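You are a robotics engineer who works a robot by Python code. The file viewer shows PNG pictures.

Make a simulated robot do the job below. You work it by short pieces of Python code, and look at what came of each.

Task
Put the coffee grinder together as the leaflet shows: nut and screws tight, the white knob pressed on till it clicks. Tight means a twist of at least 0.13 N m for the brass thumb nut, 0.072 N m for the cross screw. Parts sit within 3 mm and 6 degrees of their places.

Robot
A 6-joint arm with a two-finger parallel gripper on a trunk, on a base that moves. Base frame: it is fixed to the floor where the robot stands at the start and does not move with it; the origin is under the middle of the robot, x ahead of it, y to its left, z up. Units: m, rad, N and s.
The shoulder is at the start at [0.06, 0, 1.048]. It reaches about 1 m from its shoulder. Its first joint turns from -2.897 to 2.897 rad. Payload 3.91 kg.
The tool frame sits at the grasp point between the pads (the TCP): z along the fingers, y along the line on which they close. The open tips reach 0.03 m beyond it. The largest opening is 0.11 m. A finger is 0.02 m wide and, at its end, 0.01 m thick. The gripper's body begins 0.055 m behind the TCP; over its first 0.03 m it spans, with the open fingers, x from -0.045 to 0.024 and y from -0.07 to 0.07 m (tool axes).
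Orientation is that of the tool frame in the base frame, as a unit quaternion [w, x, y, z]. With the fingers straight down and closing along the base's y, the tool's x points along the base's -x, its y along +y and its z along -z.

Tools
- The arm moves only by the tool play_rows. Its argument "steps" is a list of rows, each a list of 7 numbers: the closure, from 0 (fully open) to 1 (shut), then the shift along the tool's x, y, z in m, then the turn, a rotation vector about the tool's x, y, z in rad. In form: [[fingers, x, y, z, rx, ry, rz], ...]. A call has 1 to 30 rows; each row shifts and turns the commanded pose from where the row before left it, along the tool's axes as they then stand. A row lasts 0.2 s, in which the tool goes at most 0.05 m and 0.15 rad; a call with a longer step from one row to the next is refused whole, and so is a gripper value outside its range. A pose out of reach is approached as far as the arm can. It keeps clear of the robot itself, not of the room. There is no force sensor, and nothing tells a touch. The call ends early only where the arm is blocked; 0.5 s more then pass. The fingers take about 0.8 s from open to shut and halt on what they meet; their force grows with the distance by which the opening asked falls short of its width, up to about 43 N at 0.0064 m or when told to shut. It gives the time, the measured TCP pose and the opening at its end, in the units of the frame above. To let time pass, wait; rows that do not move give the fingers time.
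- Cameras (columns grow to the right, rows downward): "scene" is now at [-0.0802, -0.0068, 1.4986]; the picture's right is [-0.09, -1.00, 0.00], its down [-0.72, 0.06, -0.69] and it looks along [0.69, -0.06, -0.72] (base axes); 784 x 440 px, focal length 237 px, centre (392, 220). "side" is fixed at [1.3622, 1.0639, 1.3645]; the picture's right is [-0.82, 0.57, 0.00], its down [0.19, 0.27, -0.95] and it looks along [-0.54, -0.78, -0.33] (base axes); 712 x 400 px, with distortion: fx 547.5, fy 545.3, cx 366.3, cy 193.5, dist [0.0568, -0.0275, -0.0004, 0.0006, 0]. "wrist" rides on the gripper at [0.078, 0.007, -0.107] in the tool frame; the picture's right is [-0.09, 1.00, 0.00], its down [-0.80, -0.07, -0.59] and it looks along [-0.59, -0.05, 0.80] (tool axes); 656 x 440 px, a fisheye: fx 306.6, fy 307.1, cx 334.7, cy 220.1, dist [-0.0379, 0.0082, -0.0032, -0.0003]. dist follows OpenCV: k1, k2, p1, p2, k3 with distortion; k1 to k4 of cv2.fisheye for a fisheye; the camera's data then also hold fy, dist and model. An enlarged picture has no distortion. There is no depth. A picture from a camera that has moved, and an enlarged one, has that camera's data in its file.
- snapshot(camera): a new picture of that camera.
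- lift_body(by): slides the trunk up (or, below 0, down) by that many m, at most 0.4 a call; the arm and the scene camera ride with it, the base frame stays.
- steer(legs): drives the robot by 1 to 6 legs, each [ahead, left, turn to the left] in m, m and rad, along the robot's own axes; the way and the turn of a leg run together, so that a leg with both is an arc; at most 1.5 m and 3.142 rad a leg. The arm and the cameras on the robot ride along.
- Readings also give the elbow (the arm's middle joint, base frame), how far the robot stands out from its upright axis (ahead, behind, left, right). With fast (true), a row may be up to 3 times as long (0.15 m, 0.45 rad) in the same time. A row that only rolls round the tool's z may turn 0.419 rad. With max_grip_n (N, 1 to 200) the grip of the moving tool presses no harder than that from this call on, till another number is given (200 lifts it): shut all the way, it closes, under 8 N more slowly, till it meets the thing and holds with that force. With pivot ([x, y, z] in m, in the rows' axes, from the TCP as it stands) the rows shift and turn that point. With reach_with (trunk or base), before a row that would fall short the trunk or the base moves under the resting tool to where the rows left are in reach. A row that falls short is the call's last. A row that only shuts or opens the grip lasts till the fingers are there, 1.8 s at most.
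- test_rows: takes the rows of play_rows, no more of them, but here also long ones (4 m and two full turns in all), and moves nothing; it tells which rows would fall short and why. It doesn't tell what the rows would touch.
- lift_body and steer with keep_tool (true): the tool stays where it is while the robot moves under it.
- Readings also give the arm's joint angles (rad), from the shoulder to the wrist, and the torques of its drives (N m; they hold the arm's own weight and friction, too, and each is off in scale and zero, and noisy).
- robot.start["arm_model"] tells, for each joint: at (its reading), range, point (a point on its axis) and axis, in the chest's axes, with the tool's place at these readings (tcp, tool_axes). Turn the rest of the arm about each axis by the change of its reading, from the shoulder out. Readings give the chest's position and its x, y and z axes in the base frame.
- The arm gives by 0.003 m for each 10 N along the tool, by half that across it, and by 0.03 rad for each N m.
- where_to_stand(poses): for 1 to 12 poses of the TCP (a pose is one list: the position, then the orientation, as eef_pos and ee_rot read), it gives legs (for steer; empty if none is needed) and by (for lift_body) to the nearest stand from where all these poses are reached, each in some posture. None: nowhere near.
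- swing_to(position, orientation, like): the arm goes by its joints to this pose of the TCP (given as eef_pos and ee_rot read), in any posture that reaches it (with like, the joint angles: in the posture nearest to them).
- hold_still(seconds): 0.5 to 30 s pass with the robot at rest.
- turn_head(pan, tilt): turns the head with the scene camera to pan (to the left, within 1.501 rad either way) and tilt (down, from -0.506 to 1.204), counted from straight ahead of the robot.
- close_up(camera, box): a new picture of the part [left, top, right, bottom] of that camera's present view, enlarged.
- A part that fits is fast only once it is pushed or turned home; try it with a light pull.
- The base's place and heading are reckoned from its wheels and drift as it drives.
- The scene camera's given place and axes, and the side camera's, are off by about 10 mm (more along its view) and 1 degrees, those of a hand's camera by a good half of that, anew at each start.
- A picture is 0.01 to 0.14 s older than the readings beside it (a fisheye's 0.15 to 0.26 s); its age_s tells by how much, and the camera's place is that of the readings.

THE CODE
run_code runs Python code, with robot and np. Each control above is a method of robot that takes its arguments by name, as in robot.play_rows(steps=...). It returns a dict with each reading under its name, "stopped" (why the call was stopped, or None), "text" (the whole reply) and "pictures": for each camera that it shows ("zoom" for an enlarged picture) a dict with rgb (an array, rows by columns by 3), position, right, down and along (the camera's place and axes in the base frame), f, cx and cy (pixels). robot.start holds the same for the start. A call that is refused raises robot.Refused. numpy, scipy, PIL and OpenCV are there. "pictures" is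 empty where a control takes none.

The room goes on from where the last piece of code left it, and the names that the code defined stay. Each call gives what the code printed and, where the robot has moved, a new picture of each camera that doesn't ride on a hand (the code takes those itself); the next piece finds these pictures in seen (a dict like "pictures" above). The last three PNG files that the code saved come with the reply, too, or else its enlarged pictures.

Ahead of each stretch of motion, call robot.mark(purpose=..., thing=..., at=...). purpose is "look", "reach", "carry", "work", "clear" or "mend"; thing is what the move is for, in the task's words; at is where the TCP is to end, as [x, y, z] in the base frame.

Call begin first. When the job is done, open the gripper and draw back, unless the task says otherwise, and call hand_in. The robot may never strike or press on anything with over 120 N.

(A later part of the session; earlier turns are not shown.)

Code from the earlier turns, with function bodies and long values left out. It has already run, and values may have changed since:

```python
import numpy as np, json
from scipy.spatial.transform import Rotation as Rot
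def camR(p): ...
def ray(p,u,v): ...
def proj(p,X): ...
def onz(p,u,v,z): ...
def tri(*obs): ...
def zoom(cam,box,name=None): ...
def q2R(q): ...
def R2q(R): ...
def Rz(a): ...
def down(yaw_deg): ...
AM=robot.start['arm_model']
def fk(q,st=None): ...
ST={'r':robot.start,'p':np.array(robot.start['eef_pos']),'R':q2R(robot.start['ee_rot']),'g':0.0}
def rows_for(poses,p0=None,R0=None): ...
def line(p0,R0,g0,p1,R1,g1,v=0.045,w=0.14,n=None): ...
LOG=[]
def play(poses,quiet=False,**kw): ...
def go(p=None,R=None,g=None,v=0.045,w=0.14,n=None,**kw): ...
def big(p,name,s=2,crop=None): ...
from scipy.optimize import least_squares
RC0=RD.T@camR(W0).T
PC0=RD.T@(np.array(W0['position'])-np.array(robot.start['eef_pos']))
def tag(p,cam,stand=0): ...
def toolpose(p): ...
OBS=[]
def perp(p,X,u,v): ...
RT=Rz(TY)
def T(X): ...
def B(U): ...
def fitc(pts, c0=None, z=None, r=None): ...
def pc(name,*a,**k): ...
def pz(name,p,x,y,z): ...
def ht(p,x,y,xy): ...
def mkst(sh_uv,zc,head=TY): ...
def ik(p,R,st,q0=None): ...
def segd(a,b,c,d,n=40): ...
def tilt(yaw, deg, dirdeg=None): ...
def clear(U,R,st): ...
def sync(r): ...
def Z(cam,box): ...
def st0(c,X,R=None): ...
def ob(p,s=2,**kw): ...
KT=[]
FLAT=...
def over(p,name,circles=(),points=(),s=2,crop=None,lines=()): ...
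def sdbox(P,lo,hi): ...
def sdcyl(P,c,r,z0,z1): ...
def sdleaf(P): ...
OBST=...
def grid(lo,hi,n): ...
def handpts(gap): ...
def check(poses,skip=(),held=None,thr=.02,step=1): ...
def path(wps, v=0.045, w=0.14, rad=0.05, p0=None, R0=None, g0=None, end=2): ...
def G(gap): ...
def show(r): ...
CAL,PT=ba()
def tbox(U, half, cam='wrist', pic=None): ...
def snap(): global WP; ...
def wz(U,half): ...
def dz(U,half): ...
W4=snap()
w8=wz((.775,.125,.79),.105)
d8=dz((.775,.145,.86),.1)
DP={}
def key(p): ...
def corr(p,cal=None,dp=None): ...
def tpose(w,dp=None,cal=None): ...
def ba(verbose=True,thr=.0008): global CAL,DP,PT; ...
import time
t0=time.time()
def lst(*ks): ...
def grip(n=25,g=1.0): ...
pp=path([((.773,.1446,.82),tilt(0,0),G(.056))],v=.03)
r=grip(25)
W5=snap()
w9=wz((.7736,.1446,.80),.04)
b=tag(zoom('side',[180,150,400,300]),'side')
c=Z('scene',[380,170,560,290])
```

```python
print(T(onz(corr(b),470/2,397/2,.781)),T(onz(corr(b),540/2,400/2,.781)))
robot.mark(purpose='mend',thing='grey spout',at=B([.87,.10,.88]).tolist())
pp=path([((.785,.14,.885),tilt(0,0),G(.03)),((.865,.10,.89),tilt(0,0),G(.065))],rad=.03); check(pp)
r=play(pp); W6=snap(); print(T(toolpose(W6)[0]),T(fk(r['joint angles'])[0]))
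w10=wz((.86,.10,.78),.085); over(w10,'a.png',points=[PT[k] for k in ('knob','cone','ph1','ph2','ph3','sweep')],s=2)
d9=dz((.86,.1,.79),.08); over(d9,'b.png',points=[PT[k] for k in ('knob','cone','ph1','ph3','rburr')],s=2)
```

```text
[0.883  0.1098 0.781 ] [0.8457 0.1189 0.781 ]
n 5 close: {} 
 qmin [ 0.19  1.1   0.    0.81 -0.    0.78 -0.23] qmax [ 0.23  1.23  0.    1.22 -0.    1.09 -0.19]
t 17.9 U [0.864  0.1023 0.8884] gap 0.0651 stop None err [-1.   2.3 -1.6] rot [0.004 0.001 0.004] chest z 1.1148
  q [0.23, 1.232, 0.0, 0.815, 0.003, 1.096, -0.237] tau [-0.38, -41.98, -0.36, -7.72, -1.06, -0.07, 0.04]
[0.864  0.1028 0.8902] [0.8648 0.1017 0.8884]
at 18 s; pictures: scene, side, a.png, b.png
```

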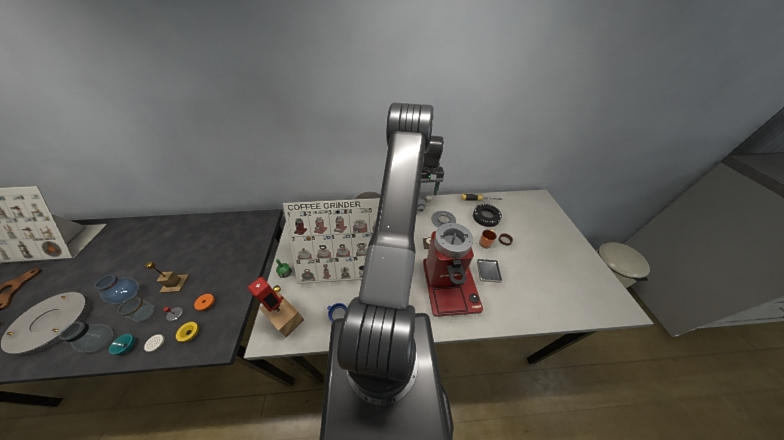

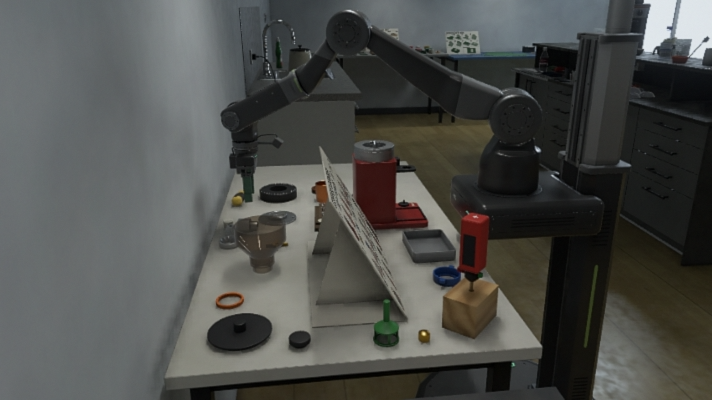

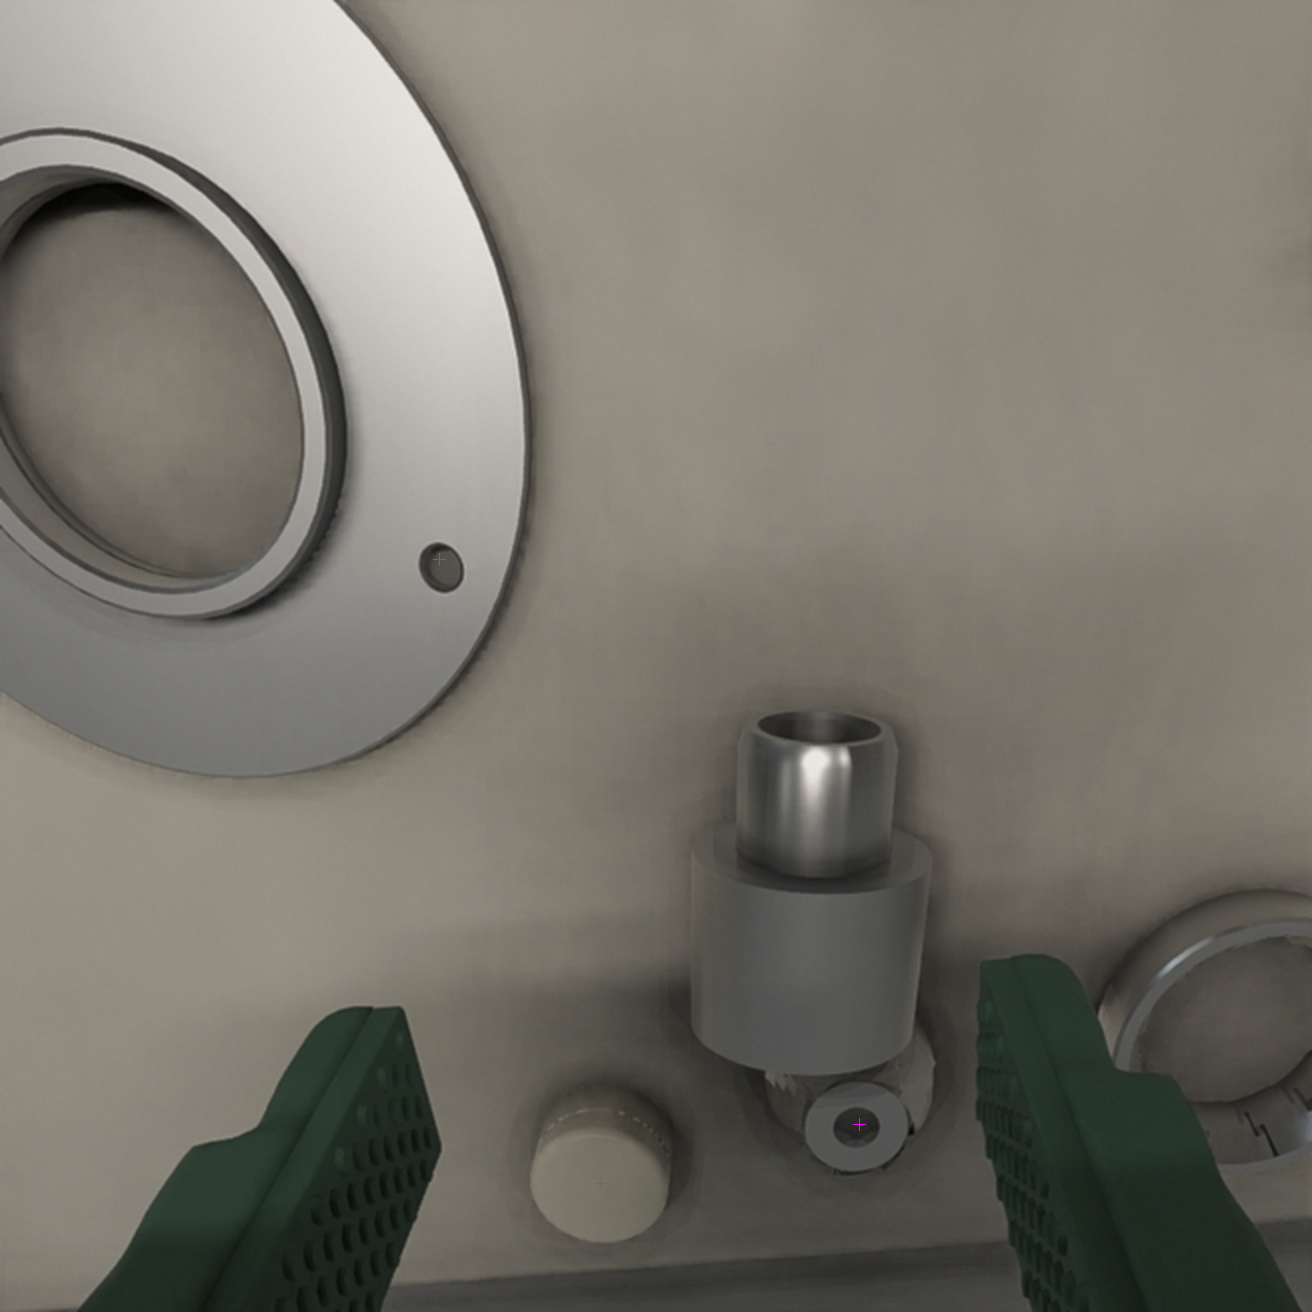

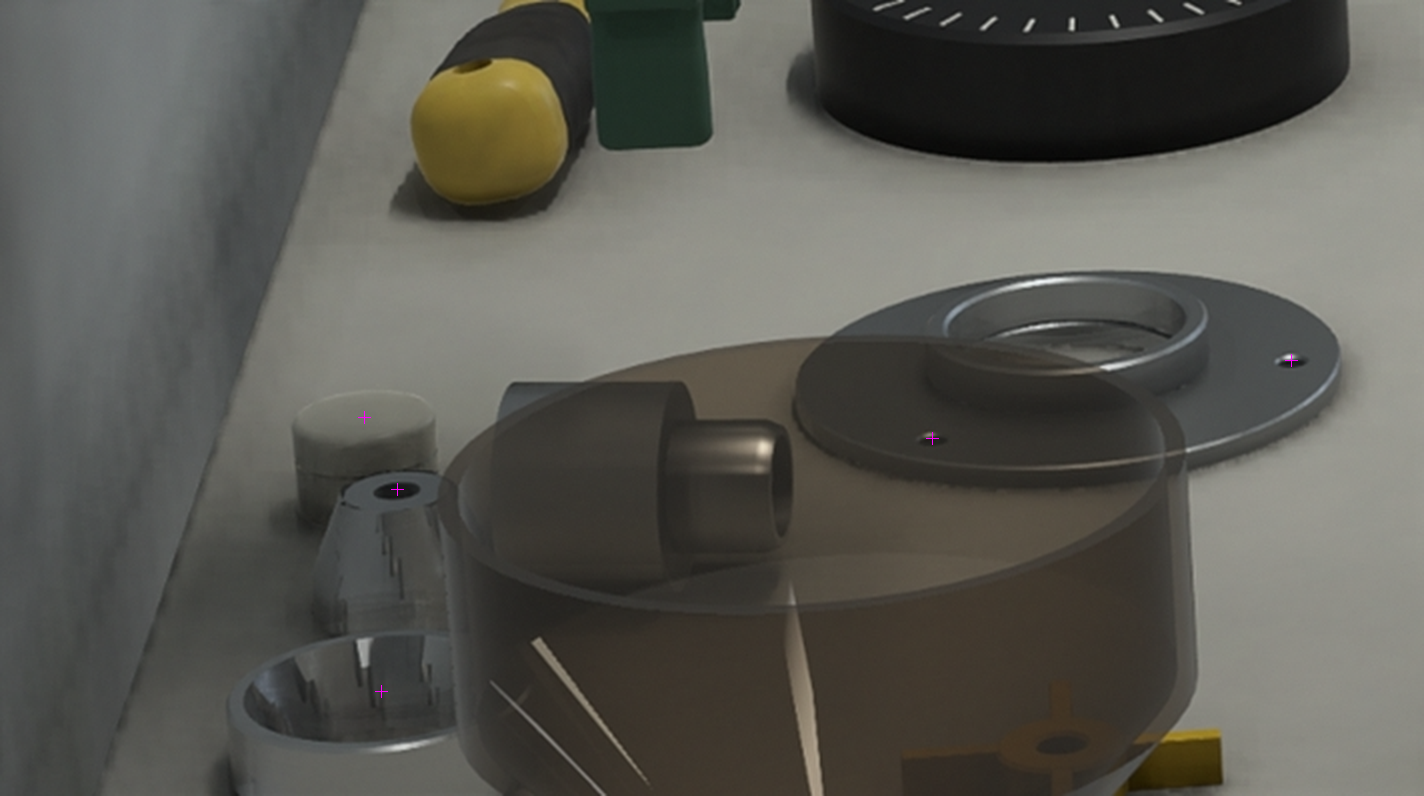

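```python
ob(w10,ph1=(441,567),cone=(857,1126),knob=(600,1184)); KT.append((d9,W6,(0,.0385,.03),656/2,148/2,.0008))
ba()
e=tri((corr(w10),820/2,728/2),(corr(d9),781/2,486/2)); print('stem end',T(e[0]),e[1])
for nm,uv,z in [('end',(820,728),.781),('shL',(692,858),.781),('shR',(932,860),.781),('wL',(692,1020),.781),('wR',(914,1025),.781),('shtop',(815,893),.801),('wtop',(805,1071),.801),('stemL',(738,780),.781),('stemR',(897,780),.781)]: pz(nm,w10,*uv,z)
lst('cone','knob','ph1','brk')
```

```text
scene 0 fNR [-0.   1.1 -0.1]
wrist 0 nut [-0.3  1.5 -0. ]
side 0 bN0 [-0.3 -0.7  0.3]
wrist 1 bL [-0.4  0.7  0.2]
wrist 1 nut [-0.3 -0.8 -0.6]
known [0.6 0.6 0.7 0.8 1.6 0.8 0.8 0.6 0.4 0.9 0.7 0.8 1.  0.6 0.8 0.9 1.1 1. ]
wrist cal [ 0.0077  0.0035  0.0051 -0.0056  0.006  -0.0025] +- [0.0003 0.0003 0.0005 0.0017 0.0016 0.0016]
stem end [0.8473 0.1214 0.7815] [0.0003, 0.0003]
end [ 0.808  -0.2837  0.781 ] [0.8477 0.1214 0.781 ]
shL [ 0.8145 -0.3129  0.781 ] [0.867  0.0986 0.781 ]
shR [ 0.8365 -0.2784  0.781 ] [0.8706 0.1393 0.781 ]
wL [ 0.8396 -0.3298  0.781 ] [0.897  0.0952 0.781 ]
wR [ 0.8622 -0.2956  0.781 ] [0.9013 0.136  0.781 ]
shtop [ 0.824 -0.295  0.801] [0.8671 0.1189 0.801 ]
wtop [ 0.8501 -0.3125  0.801 ] [0.8983 0.1154 0.801 ]
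stemL [ 0.8078 -0.2992  0.781 ] [0.8547 0.1076 0.781 ]
stemR [ 0.8217 -0.2771  0.781 ] [0.8568 0.1336 0.781 ]
cone [0.9192 0.1245 0.7859]
knob [0.9319 0.0725 0.7806]
ph1 [0.8221 0.0628 0.7664]
brk [0.4198 0.0901 0.9255]
at 18 s; pictures: none, as the robot has not moved
```

```python
OBST['column']=lambda P:sdbox(P,[.468,.047,.76],[.558,.137,.95])-.012
OBST['head']=lambda P:sdcyl(P,[.5135,.0915],.056,.96,.9965); OBST['shaft']=lambda P:sdcyl(P,[.5135,.0915],.004,.96,1.009)
OBST['bracket']=lambda P:sdbox(P,[.395,.067,.917],[.456,.114,.926]); OBST['block']=lambda P:sdbox(P,[.443,.078,.93],[.456,.102,.954])
OBST['shelf']=lambda P:sdbox(P,[0,.199,.85],[.31,.449,.93]); OBST['armbase']=lambda P:sdcyl(P,[.209,.324],.075,.93,1.17)
def check(poses,skip=(),held=None,thr=.02,step=1,q0=None):
    st=ST['r']; q=np.array(st['joint angles'] if q0 is None else q0,float); worst={}; qs=[]
    for i,(p,R,g) in enumerate(poses):
        if i%step and i!=len(poses)-1: continue
        q,e=ik(p,R,st,q); qs.append(q.copy()); pts=fk(q,st)[2]
        if e>.001: print('IK miss',i,round(e,4))
        parts={k:((P@R.T+p)@RT,r) for k,(P,r) in handpts(max(.11*(1-g),0) if held is None else held).items()}
        q2=q.copy();q2[6]=AM['at'][6];lat=fk(q2,st)[1]@np.array([.9724,.2333,0])
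        parts['fore']=((pts[5]+(pts[4]-pts[5])*np.linspace(0,1.35,24)[:,None])@RT,.04)
        parts['forelat']=(np.vstack([pts[5]+lat*.065*(1-.8*s)+(pts[4]-pts[5])*s for s in np.linspace(0,1,16)]+[pts[5]-lat*.012])@RT,.038)
        for k,(P,r) in parts.items():
            for o,f in OBST.items():
                if o in skip: continue
                d=f(P).min()-r
                if d<thr and d<worst.get((k,o),(9,))[0]: worst[(k,o)]=(round(float(d),3),i)
    qs=np.array(qs); print('n',len(poses),'close:',worst,'\n qmin',qs.min(0).round(2),'qmax',qs.max(0).round(2),'maxstep',np.abs(np.diff(qs,axis=0)).max().round(2) if len(qs)>1 else 0)
    return q
def handpts(gap):
    h=gap/2; F=[]
    for s in (1,-1): F+=[grid([-.01,s*h,.005],[.01,s*(h+.01),.03],[3,2,3]),grid([-.012,s*h,-.055],[.012,s*(h+.018),.003],[3,2,5])]
    return {'finger':(np.vstack(F),0),'body':(np.vstack([grid([-.024,-.07,-.1],[.024,.07,-.055],[5,11,5]),grid([-.045,-.03,-.1],[-.024,.03,-.06],[2,5,4])]),0),'cam':(np.array([[.088,.007,-.122],[.065,.007,-.128]]),.022),
            'wrist':(np.array([[0,0,z] for z in (-.11,-.13,-.15,-.175,-.205)]),.038)}
Rg=tilt(-6.4,0)
pp=path([((.882,.1165,.85),Rg,G(.054)),((.883,.1165,.802),Rg,G(.054))],v=.03,rad=.02); q=check(pp)
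Rp=tilt(20,90); dirp=T(Rp[:,2]); 
hov=np.array([.4198,.0901,.9255+.0155+.021+.014])-.021*dirp
pq=path([((.87,.11,.92),Rg,1),((.62,.04,1.10),tilt(5,15),1),((.42,.05,1.07),tilt(15,60),1),(hov+[0,0,.02],Rp,1),(hov,Rp,1)],p0=pp[-1][0],R0=Rg); q=check(pq,held=.04,q0=q)
r=play(pp); r=play([(ST['p'],ST['R'],G(.046))])
W7=snap(); print(T(toolpose(W7)[0]))
w11=wz((.88,.117,.785),.04); over(w11,'a.png',s=1.5,points=[tpose(W7)[0]+tpose(W7)[1]@np.array([0,y,.021]) for y in (-.023,0,.023)])
```

```text
n 5 close: {('finger', 'table'): (0.011, 4)} 
 qmin [ 0.2   1.26  0.    0.71 -0.    1.03 -0.18] qmax [ 0.22  1.4   0.    0.8  -0.    1.09 -0.09] maxstep 0.08
n 22 close: {('finger', 'block'): (0.015, 21)} 
 qmin [ 0.21  0.37  0.    0.74 -0.    0.78 -3.  ] qmax [ 1.52  1.35  0.    1.94  1.28  1.63 -0.09] maxstep 0.32
t 19.3 U [0.8829 0.1163 0.7993] gap 0.0537 stop None err [-0.1 -0.2 -2.7] rot [ 0.004 -0.001  0.003] chest z 1.1148
  q [0.204, 1.407, 0.0, 0.703, 0.005, 1.031, -0.099] tau [0.3, -43.52, -0.36, -8.18, -0.94, 0.02, -0.03]
t 20.0 U [0.8829 0.1163 0.7995] gap 0.0482 stop None err [-0.1 -0.2 -2.5] rot [0.006 0.001 0.003] chest z 1.1148
  q [0.206, 1.407, 0.0, 0.702, 0.007, 1.033, -0.099] tau [-0.45, -43.64, -0.28, -7.36, -0.97, -0.08, 0.04]
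[0.882  0.1181 0.8011]
at 20 s; pictures: scene, side, a.png
```

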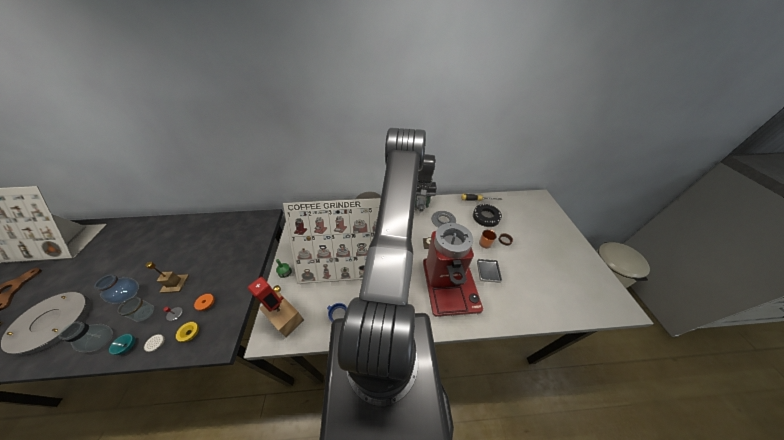

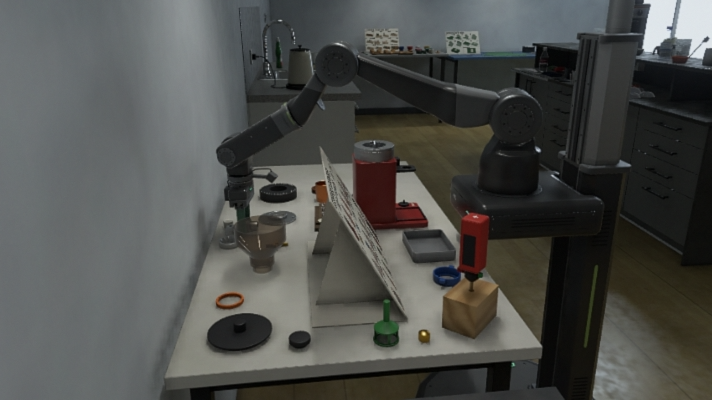

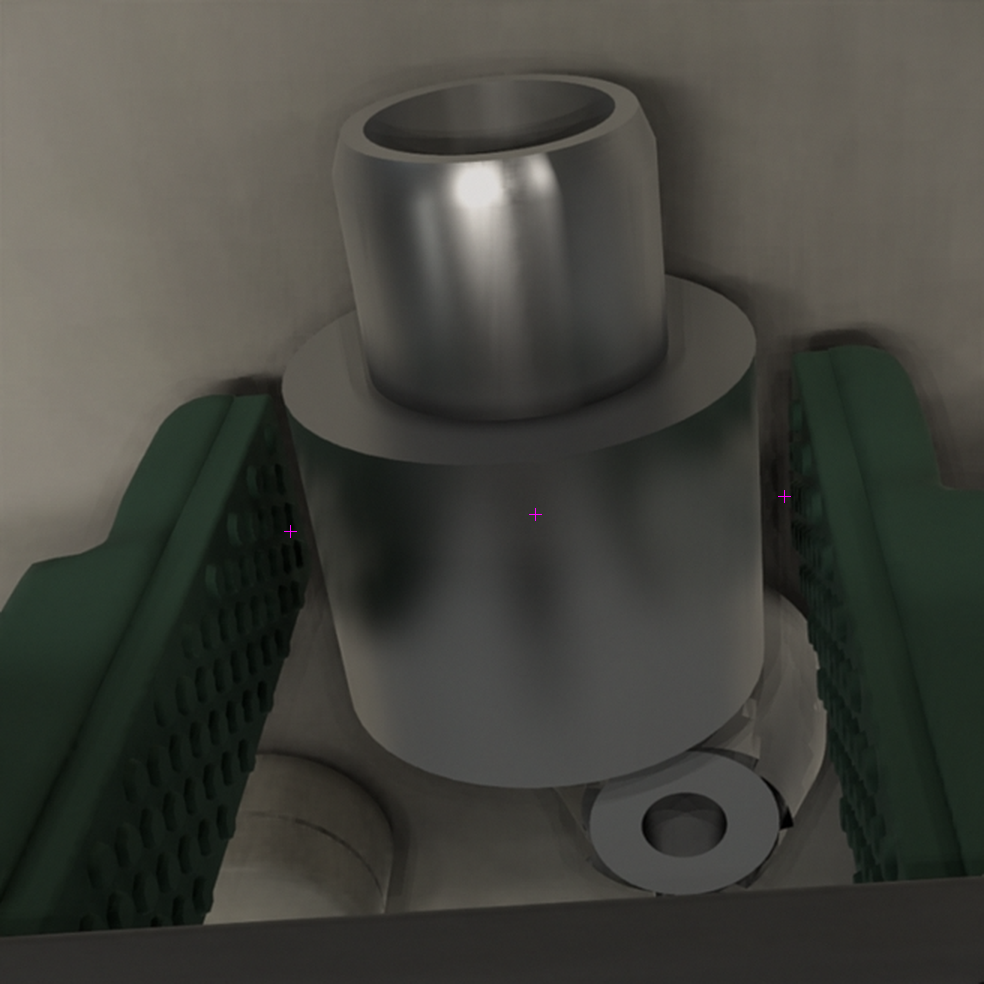

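```python
r=play([(ST['p'],ST['R'],G(.037))]*2)
W8=snap(); print(T(toolpose(W8)[0]))
w12=wz((.88,.117,.785),.04); over(w12,'a.png',s=1.5)
for phi in (-20,-10,0,10,20,30,40):
    Rp=tilt(phi,90); hov=np.array([.4198,.0901,.945])-.021*T(Rp[:,2]); print(phi,ik(B(hov),Rp,ST['r'],[1.5,.4,0,1.9,1.28,1.6,-2.9]))
```

```text
t 21.0 U [0.8829 0.1163 0.7994] gap 0.04 stop None err [-0.1 -0.2 -2.6] rot [0.006 0.001 0.001] chest z 1.1148
  q [0.206, 1.408, 0.0, 0.698, 0.007, 1.038, -0.101] tau [0.21, -42.47, -0.24, -7.79, -0.92, -0.01, -0.03]
[0.8826 0.1178 0.8005]
-20 (array([ 1.688 ,  1.4651,  0.    ,  2.164 ,  1.775 ,  1.681 , -3.6182]), np.float64(3.6266083192071363e-10))
-10 (array([ 1.6721,  1.3588,  0.    ,  2.0872,  1.6397,  1.5952, -3.4459]), np.float64(7.490499664974948e-09))
0 (array([ 1.6329,  1.2839,  0.    ,  2.005 ,  1.5088,  1.5641, -3.2898]), np.float64(3.803957149273174e-12))
10 (array([ 1.5816,  1.2353,  0.    ,  1.9208,  1.3852,  1.5704, -3.1574]), np.float64(1.2172869309767798e-08))
20 (array([ 1.5236,  1.2068,  0.    ,  1.8365,  1.2703,  1.6019, -3.0496]), np.float64(2.2829049761696751e-10))
30 (array([ 1.4612,  1.193 ,  0.    ,  1.7538,  1.1639,  1.6503, -2.9651]), np.float64(4.87228546397489e-09))
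40 (array([ 1.3956,  1.1899,  0.    ,  1.6739,  1.0647,  1.7093, -2.9019]), np.float64(1.122366710681888e-08))
at 21 s; pictures: scene, side, a.png
```

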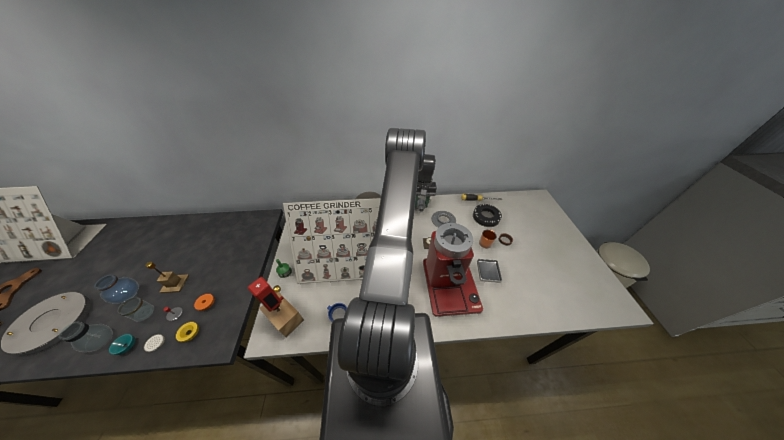

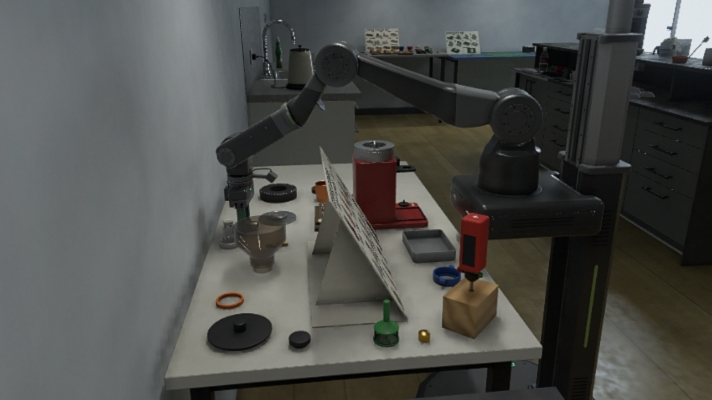

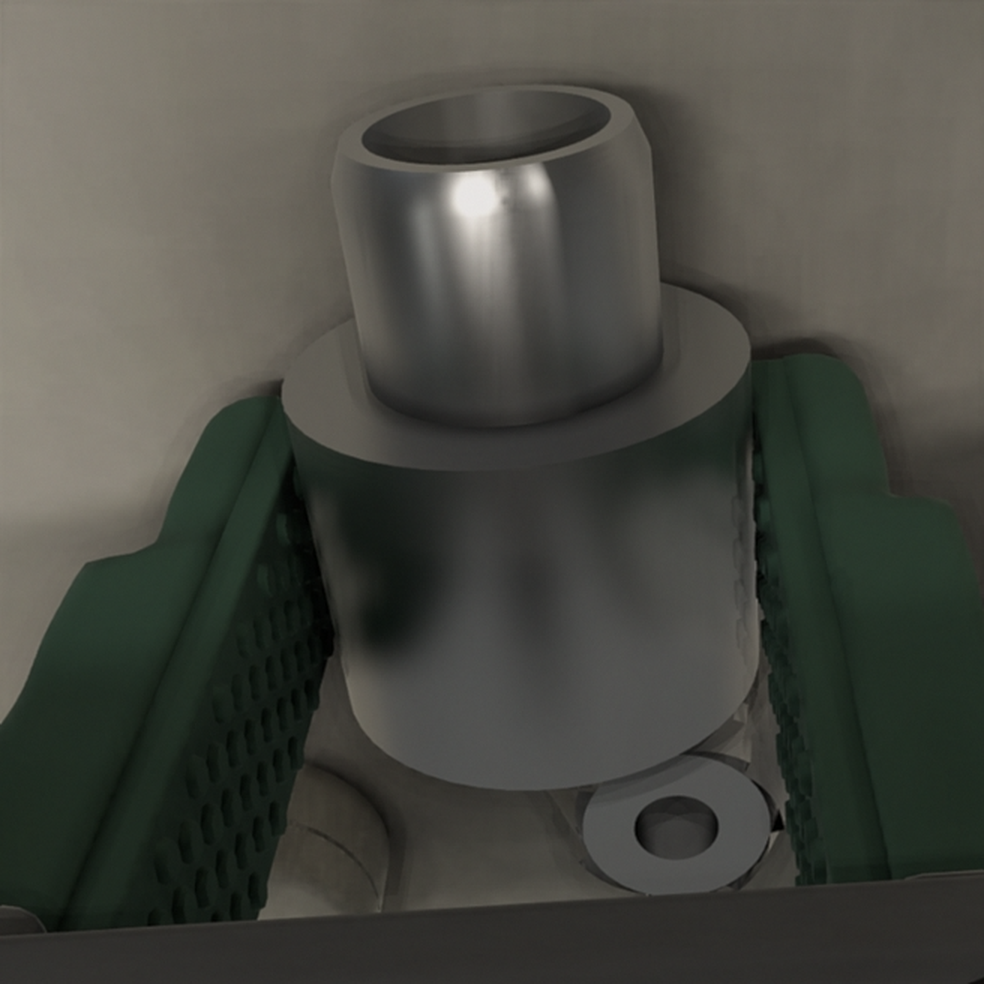

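```python
def toolcam(p):
    q=dict(p); c=CAL['wrist']; U_,_,Vt=np.linalg.svd(RC0); R=U_@Vt
    q['position']=PC0+R@c[:3]; q['right'],q['down'],q['along']=(R@Rot.from_rotvec(c[3:]).as_matrix()).T; return q
def fitrev(circ,c0,a0,s=2,free=(),prior=(.01,.05),tool=False):
    # circ: list of [pic,h,r,pts]; origin at h=0; free: list of (index,'h'/'r'); prior: sigma of origin (scalar or 3), of tilt
    a0=np.array(a0,float);a0/=np.linalg.norm(a0); e1=np.cross(a0,[0,1,0] if abs(a0[1])<.9 else [1,0,0]);e1/=np.linalg.norm(e1);e2=np.cross(a0,e1)
    cams=[toolcam(c[0]) if tool else corr(c[0]) for c in circ]; ang=np.linspace(0,2*np.pi,361)
    def un(x):
        a=a0+x[3]*e1+x[4]*e2;a/=np.linalg.norm(a); hr=[[c[1],c[2]] for c in circ]
        for j,(i,k) in enumerate(free): hr[i][k=='r']+=x[5+j]
        return np.array(c0)+x[:3],a,hr
    def f(x):
        c,a,hr=un(x); b1=np.cross(e2,a);b1/=np.linalg.norm(b1);b2=np.cross(a,b1); res=[]
        for q,(h,r_),cc in zip(cams,hr,circ):
            uv=proj(q,c+a*h+r_*(np.outer(np.cos(ang),b1)+np.outer(np.sin(ang),b2))); sc=cc[4] if len(cc)>4 else s
            for pt in cc[3]:
                pt=np.array(pt)/sc; i=min(np.argmin(((uv-pt)**2).sum(1)),359); t=uv[i+1]-uv[i]; t/=np.linalg.norm(t); d=pt-uv[i]; res.append(t[0]*d[1]-t[1]*d[0])
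        return np.r_[res,x[:3]/np.array(prior[0]),x[3:5]/prior[1],x[5:]/.003]
    so=least_squares(f,np.zeros(5+len(free)),x_scale=.001,diff_step=None); c,a,hr=un(so.x); n=len(so.fun)-5-len(free)
    sd=np.sqrt(np.diag(np.linalg.inv(so.jac.T@so.jac)))
    print('c',c if tool else T(c),'+-',(sd[:3]*1000).round(2),'axis',a if tool else T(a),'h,r',np.round(hr,4).tolist(),'rms px %.2f'%np.sqrt((so.fun[:n]**2).mean())); return c,a,hr
cs,as_,hr=fitrev([[w12,0,.0203,[(282,392),(751,348),(505,470),(350,450),(660,437),(320,337),(700,295)]],[w12,.031,.0203,[(550,790),(400,758),(700,745)]],[w12,-.021,.0105,[(362,140),(611,115),(505,92),(470,163)]]],[.015,0,.019],[-1,0,0],s=1.5,free=[(2,'r'),(2,'h'),(1,'h')],tool=True)
Rp=tilt(33,90); hov=np.array([.4198,.0901,.9255+.021+.014])-T(Rp@cs)
pq=path([((.87,.11,.92),Rg,ST['g']),((.62,.04,1.10),tilt(12,15),ST['g']),((.41,.05,1.07),tilt(30,60),ST['g']),(hov+[0,0,.025],Rp,ST['g']),(hov,Rp,ST['g'])]); q=check(pq,held=.04)
print(robot.test_rows(steps=rows_for(pq))['text'])
```

```text
c [0.016  0.0003 0.0206] +- [0.22 0.08 0.49] axis [-1.     -0.0081 -0.0044] h,r [[0.0, 0.0203], [0.0319, 0.0203], [-0.0199, 0.0099]] rms px 1.20
n 22 close: {('finger', 'head'): (0.017, 21), ('finger', 'column'): (0.017, 21), ('finger', 'block'): (0.013, 21)} 
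 qmin [ 0.21  0.41  0.    0.74 -0.    0.88 -2.9 ] qmax [ 1.44  1.35  0.    1.82  1.14  1.7  -0.09] maxstep 0.29
every row is in reach
at 21 s; pictures: scene, side
```

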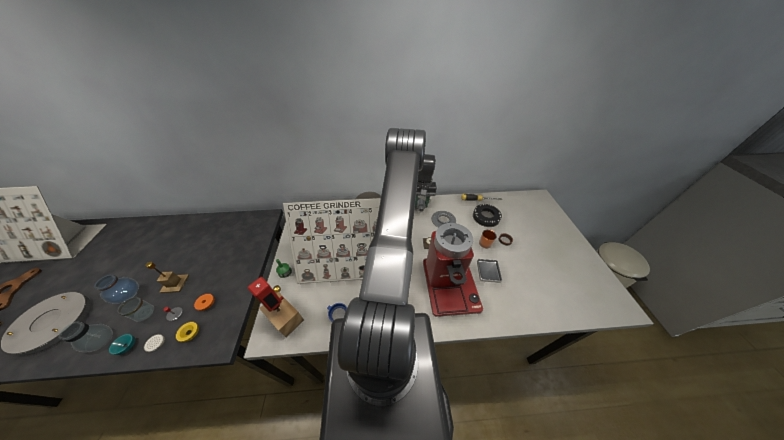

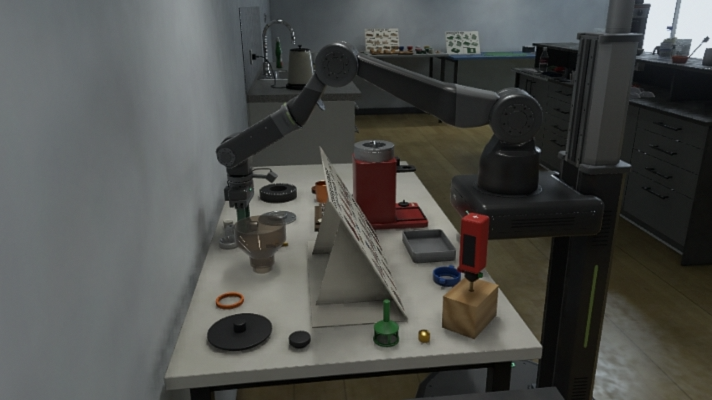

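```python
robot.mark(purpose='carry',thing='grey spout',at=B(hov-[0,0,.034]).tolist())
r=play(pq); W9=snap(); print(T(toolpose(W9)[0]),T(fk(r['joint angles'])[0]),hov)
tp,tR=tpose(W9); cc=[(PT['brk'],.014),(PT['brk']-[0,0,.008],.014),(tp+tR@cs,.0203),(tp+tR@(cs+[.02,0,0]),.012)]
w13=wz((.42,.09,.955),.05); over(w13,'a.png',circles=cc,s=2)
d10=dz((.43,.09,.96),.06); over(d10,'b.png',circles=cc,s=2)
```

```text
t 26.6 U [0.4039 0.077  0.9733] gap 0.0398 stop None err [ 1.2 -1.6 -3.2] rot [0.004 0.001 0.004] chest z 1.1147
  q [1.433, 1.11, 0.0, 1.756, 1.143, 1.688, -2.89] tau [-0.07, -28.12, -0.34, 0.1, 0.22, 0.78, -0.05]
[0.4024 0.0769 0.9718] [0.4034 0.0754 0.9742] [0.4027 0.0786 0.9765]
at 27 s; pictures: scene, side, a.png, b.png
```

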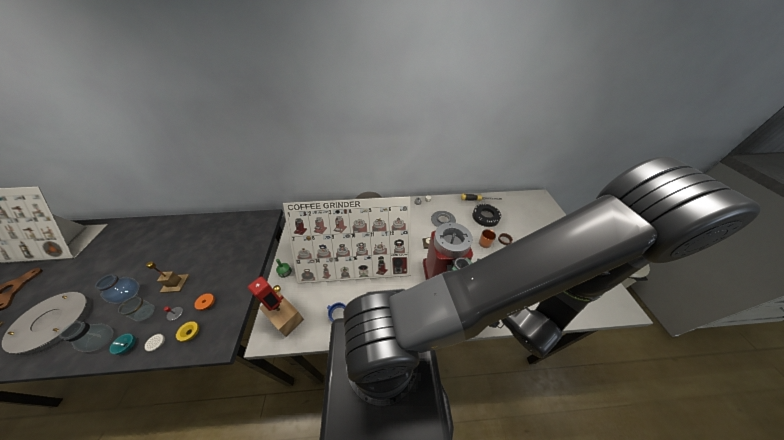

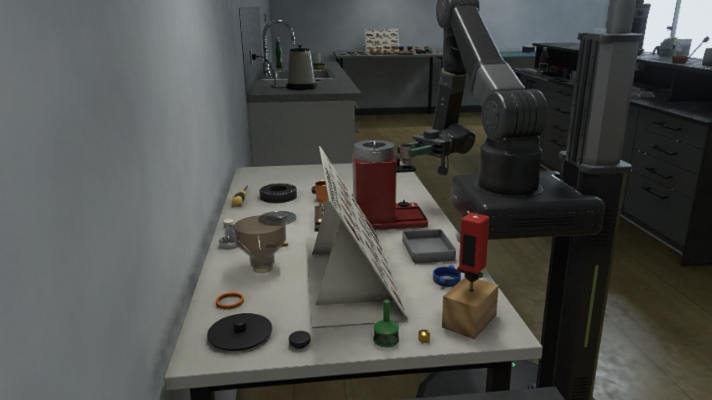

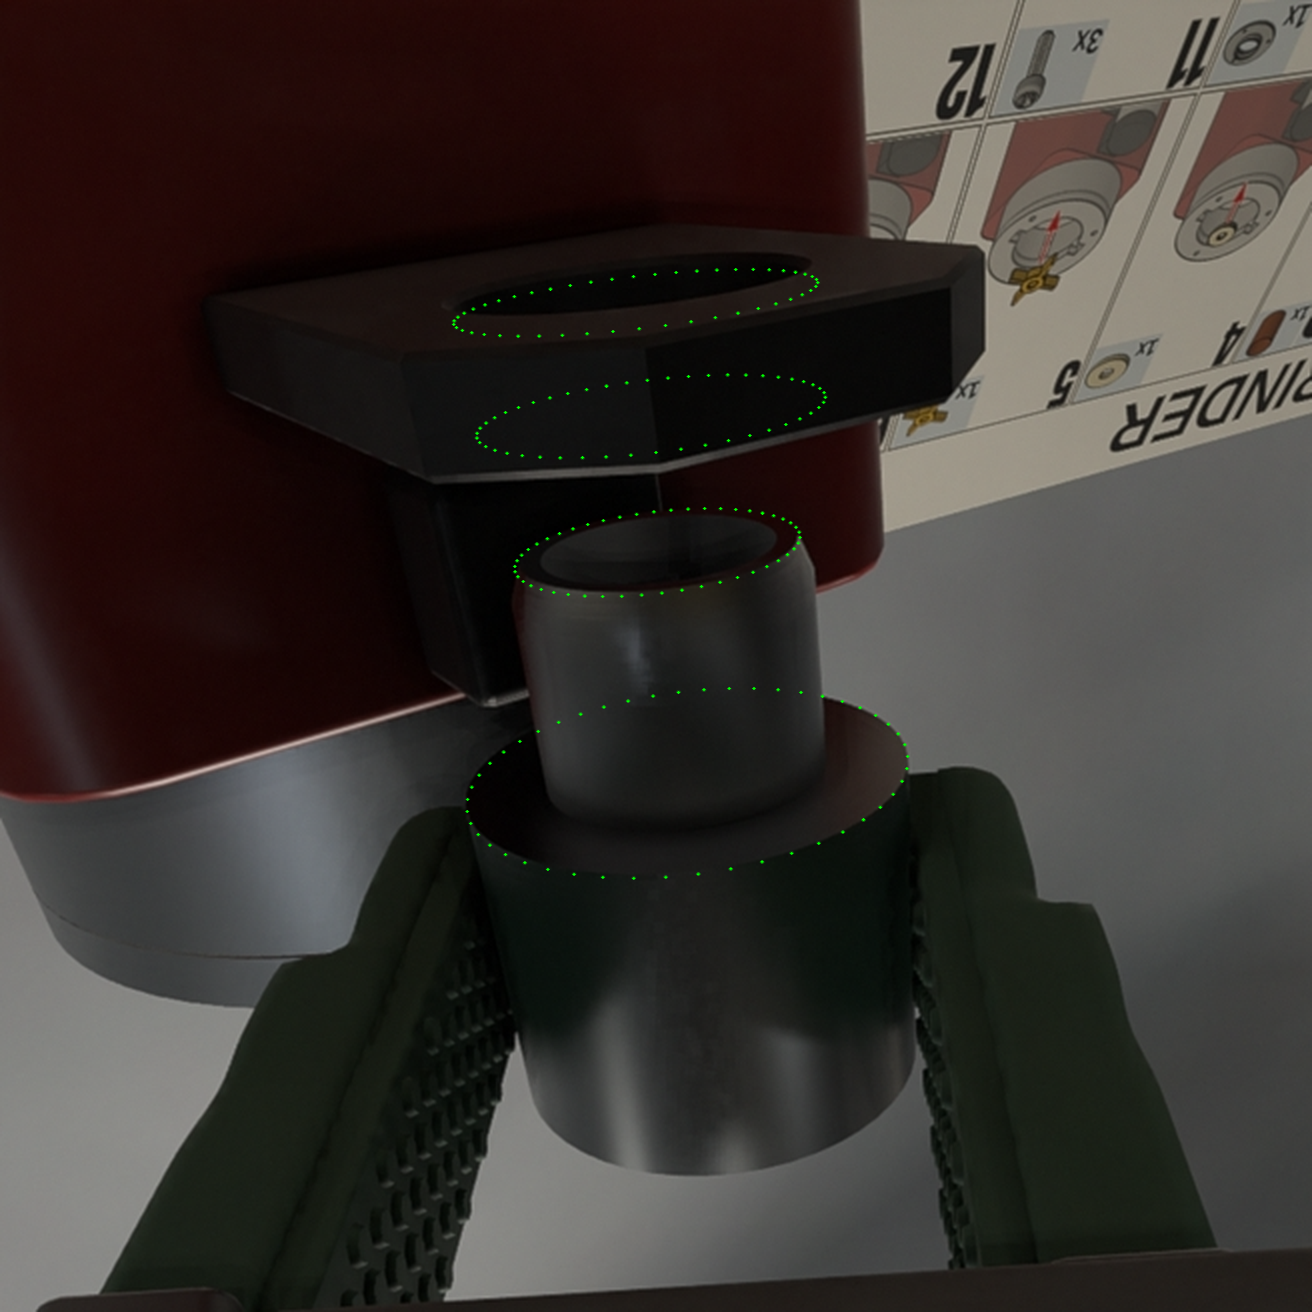

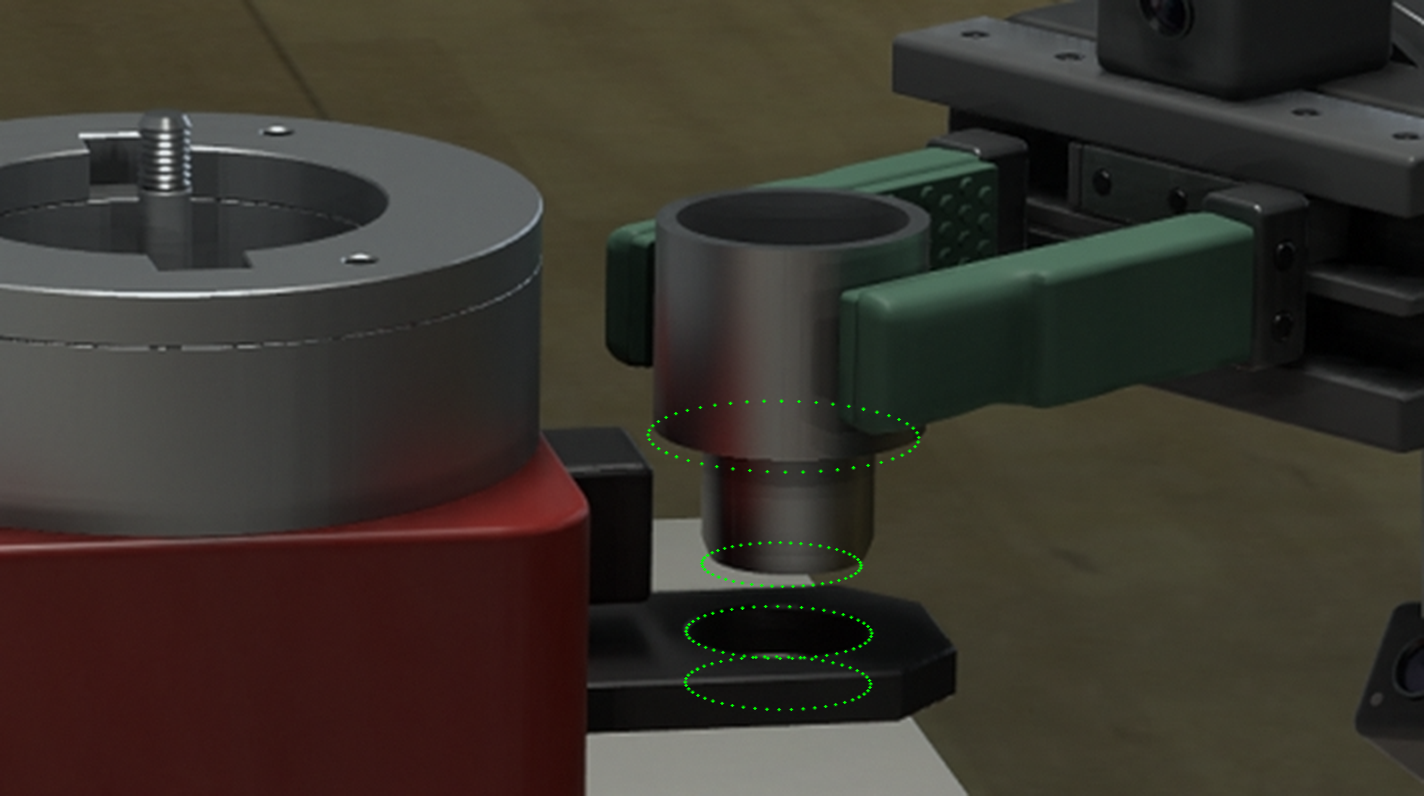

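```python
U0=T(ST['p']); g=ST['g']
pp=path([(U0+[.0013,.002,-.007],Rp,g),(U0+[.0013,.002,-.031],Rp,g)],v=.008,rad=.004); r=play(pp)
W10=snap(); print(T(toolpose(W10)[0]))
w14=wz((.42,.09,.935),.04); over(w14,'a.png',s=1.3)
d11=dz((.43,.09,.95),.06); over(d11,'b.png',circles=[(PT['brk'],.0203)],s=1.5)
```

```text
t 28.1 U [0.4043 0.0799 0.9436] gap 0.0398 stop None err [ 0.3 -0.7 -1.9] rot [0.004 0.002 0.004] chest z 1.1147
  q [1.428, 1.192, 0.0, 1.73, 1.145, 1.662, -2.943] tau [-0.75, -28.9, -0.45, 2.1, -0.36, 0.79, 0.04]
[0.4026 0.079  0.9415]
at 28 s; pictures: scene, side, a.png, b.png
```

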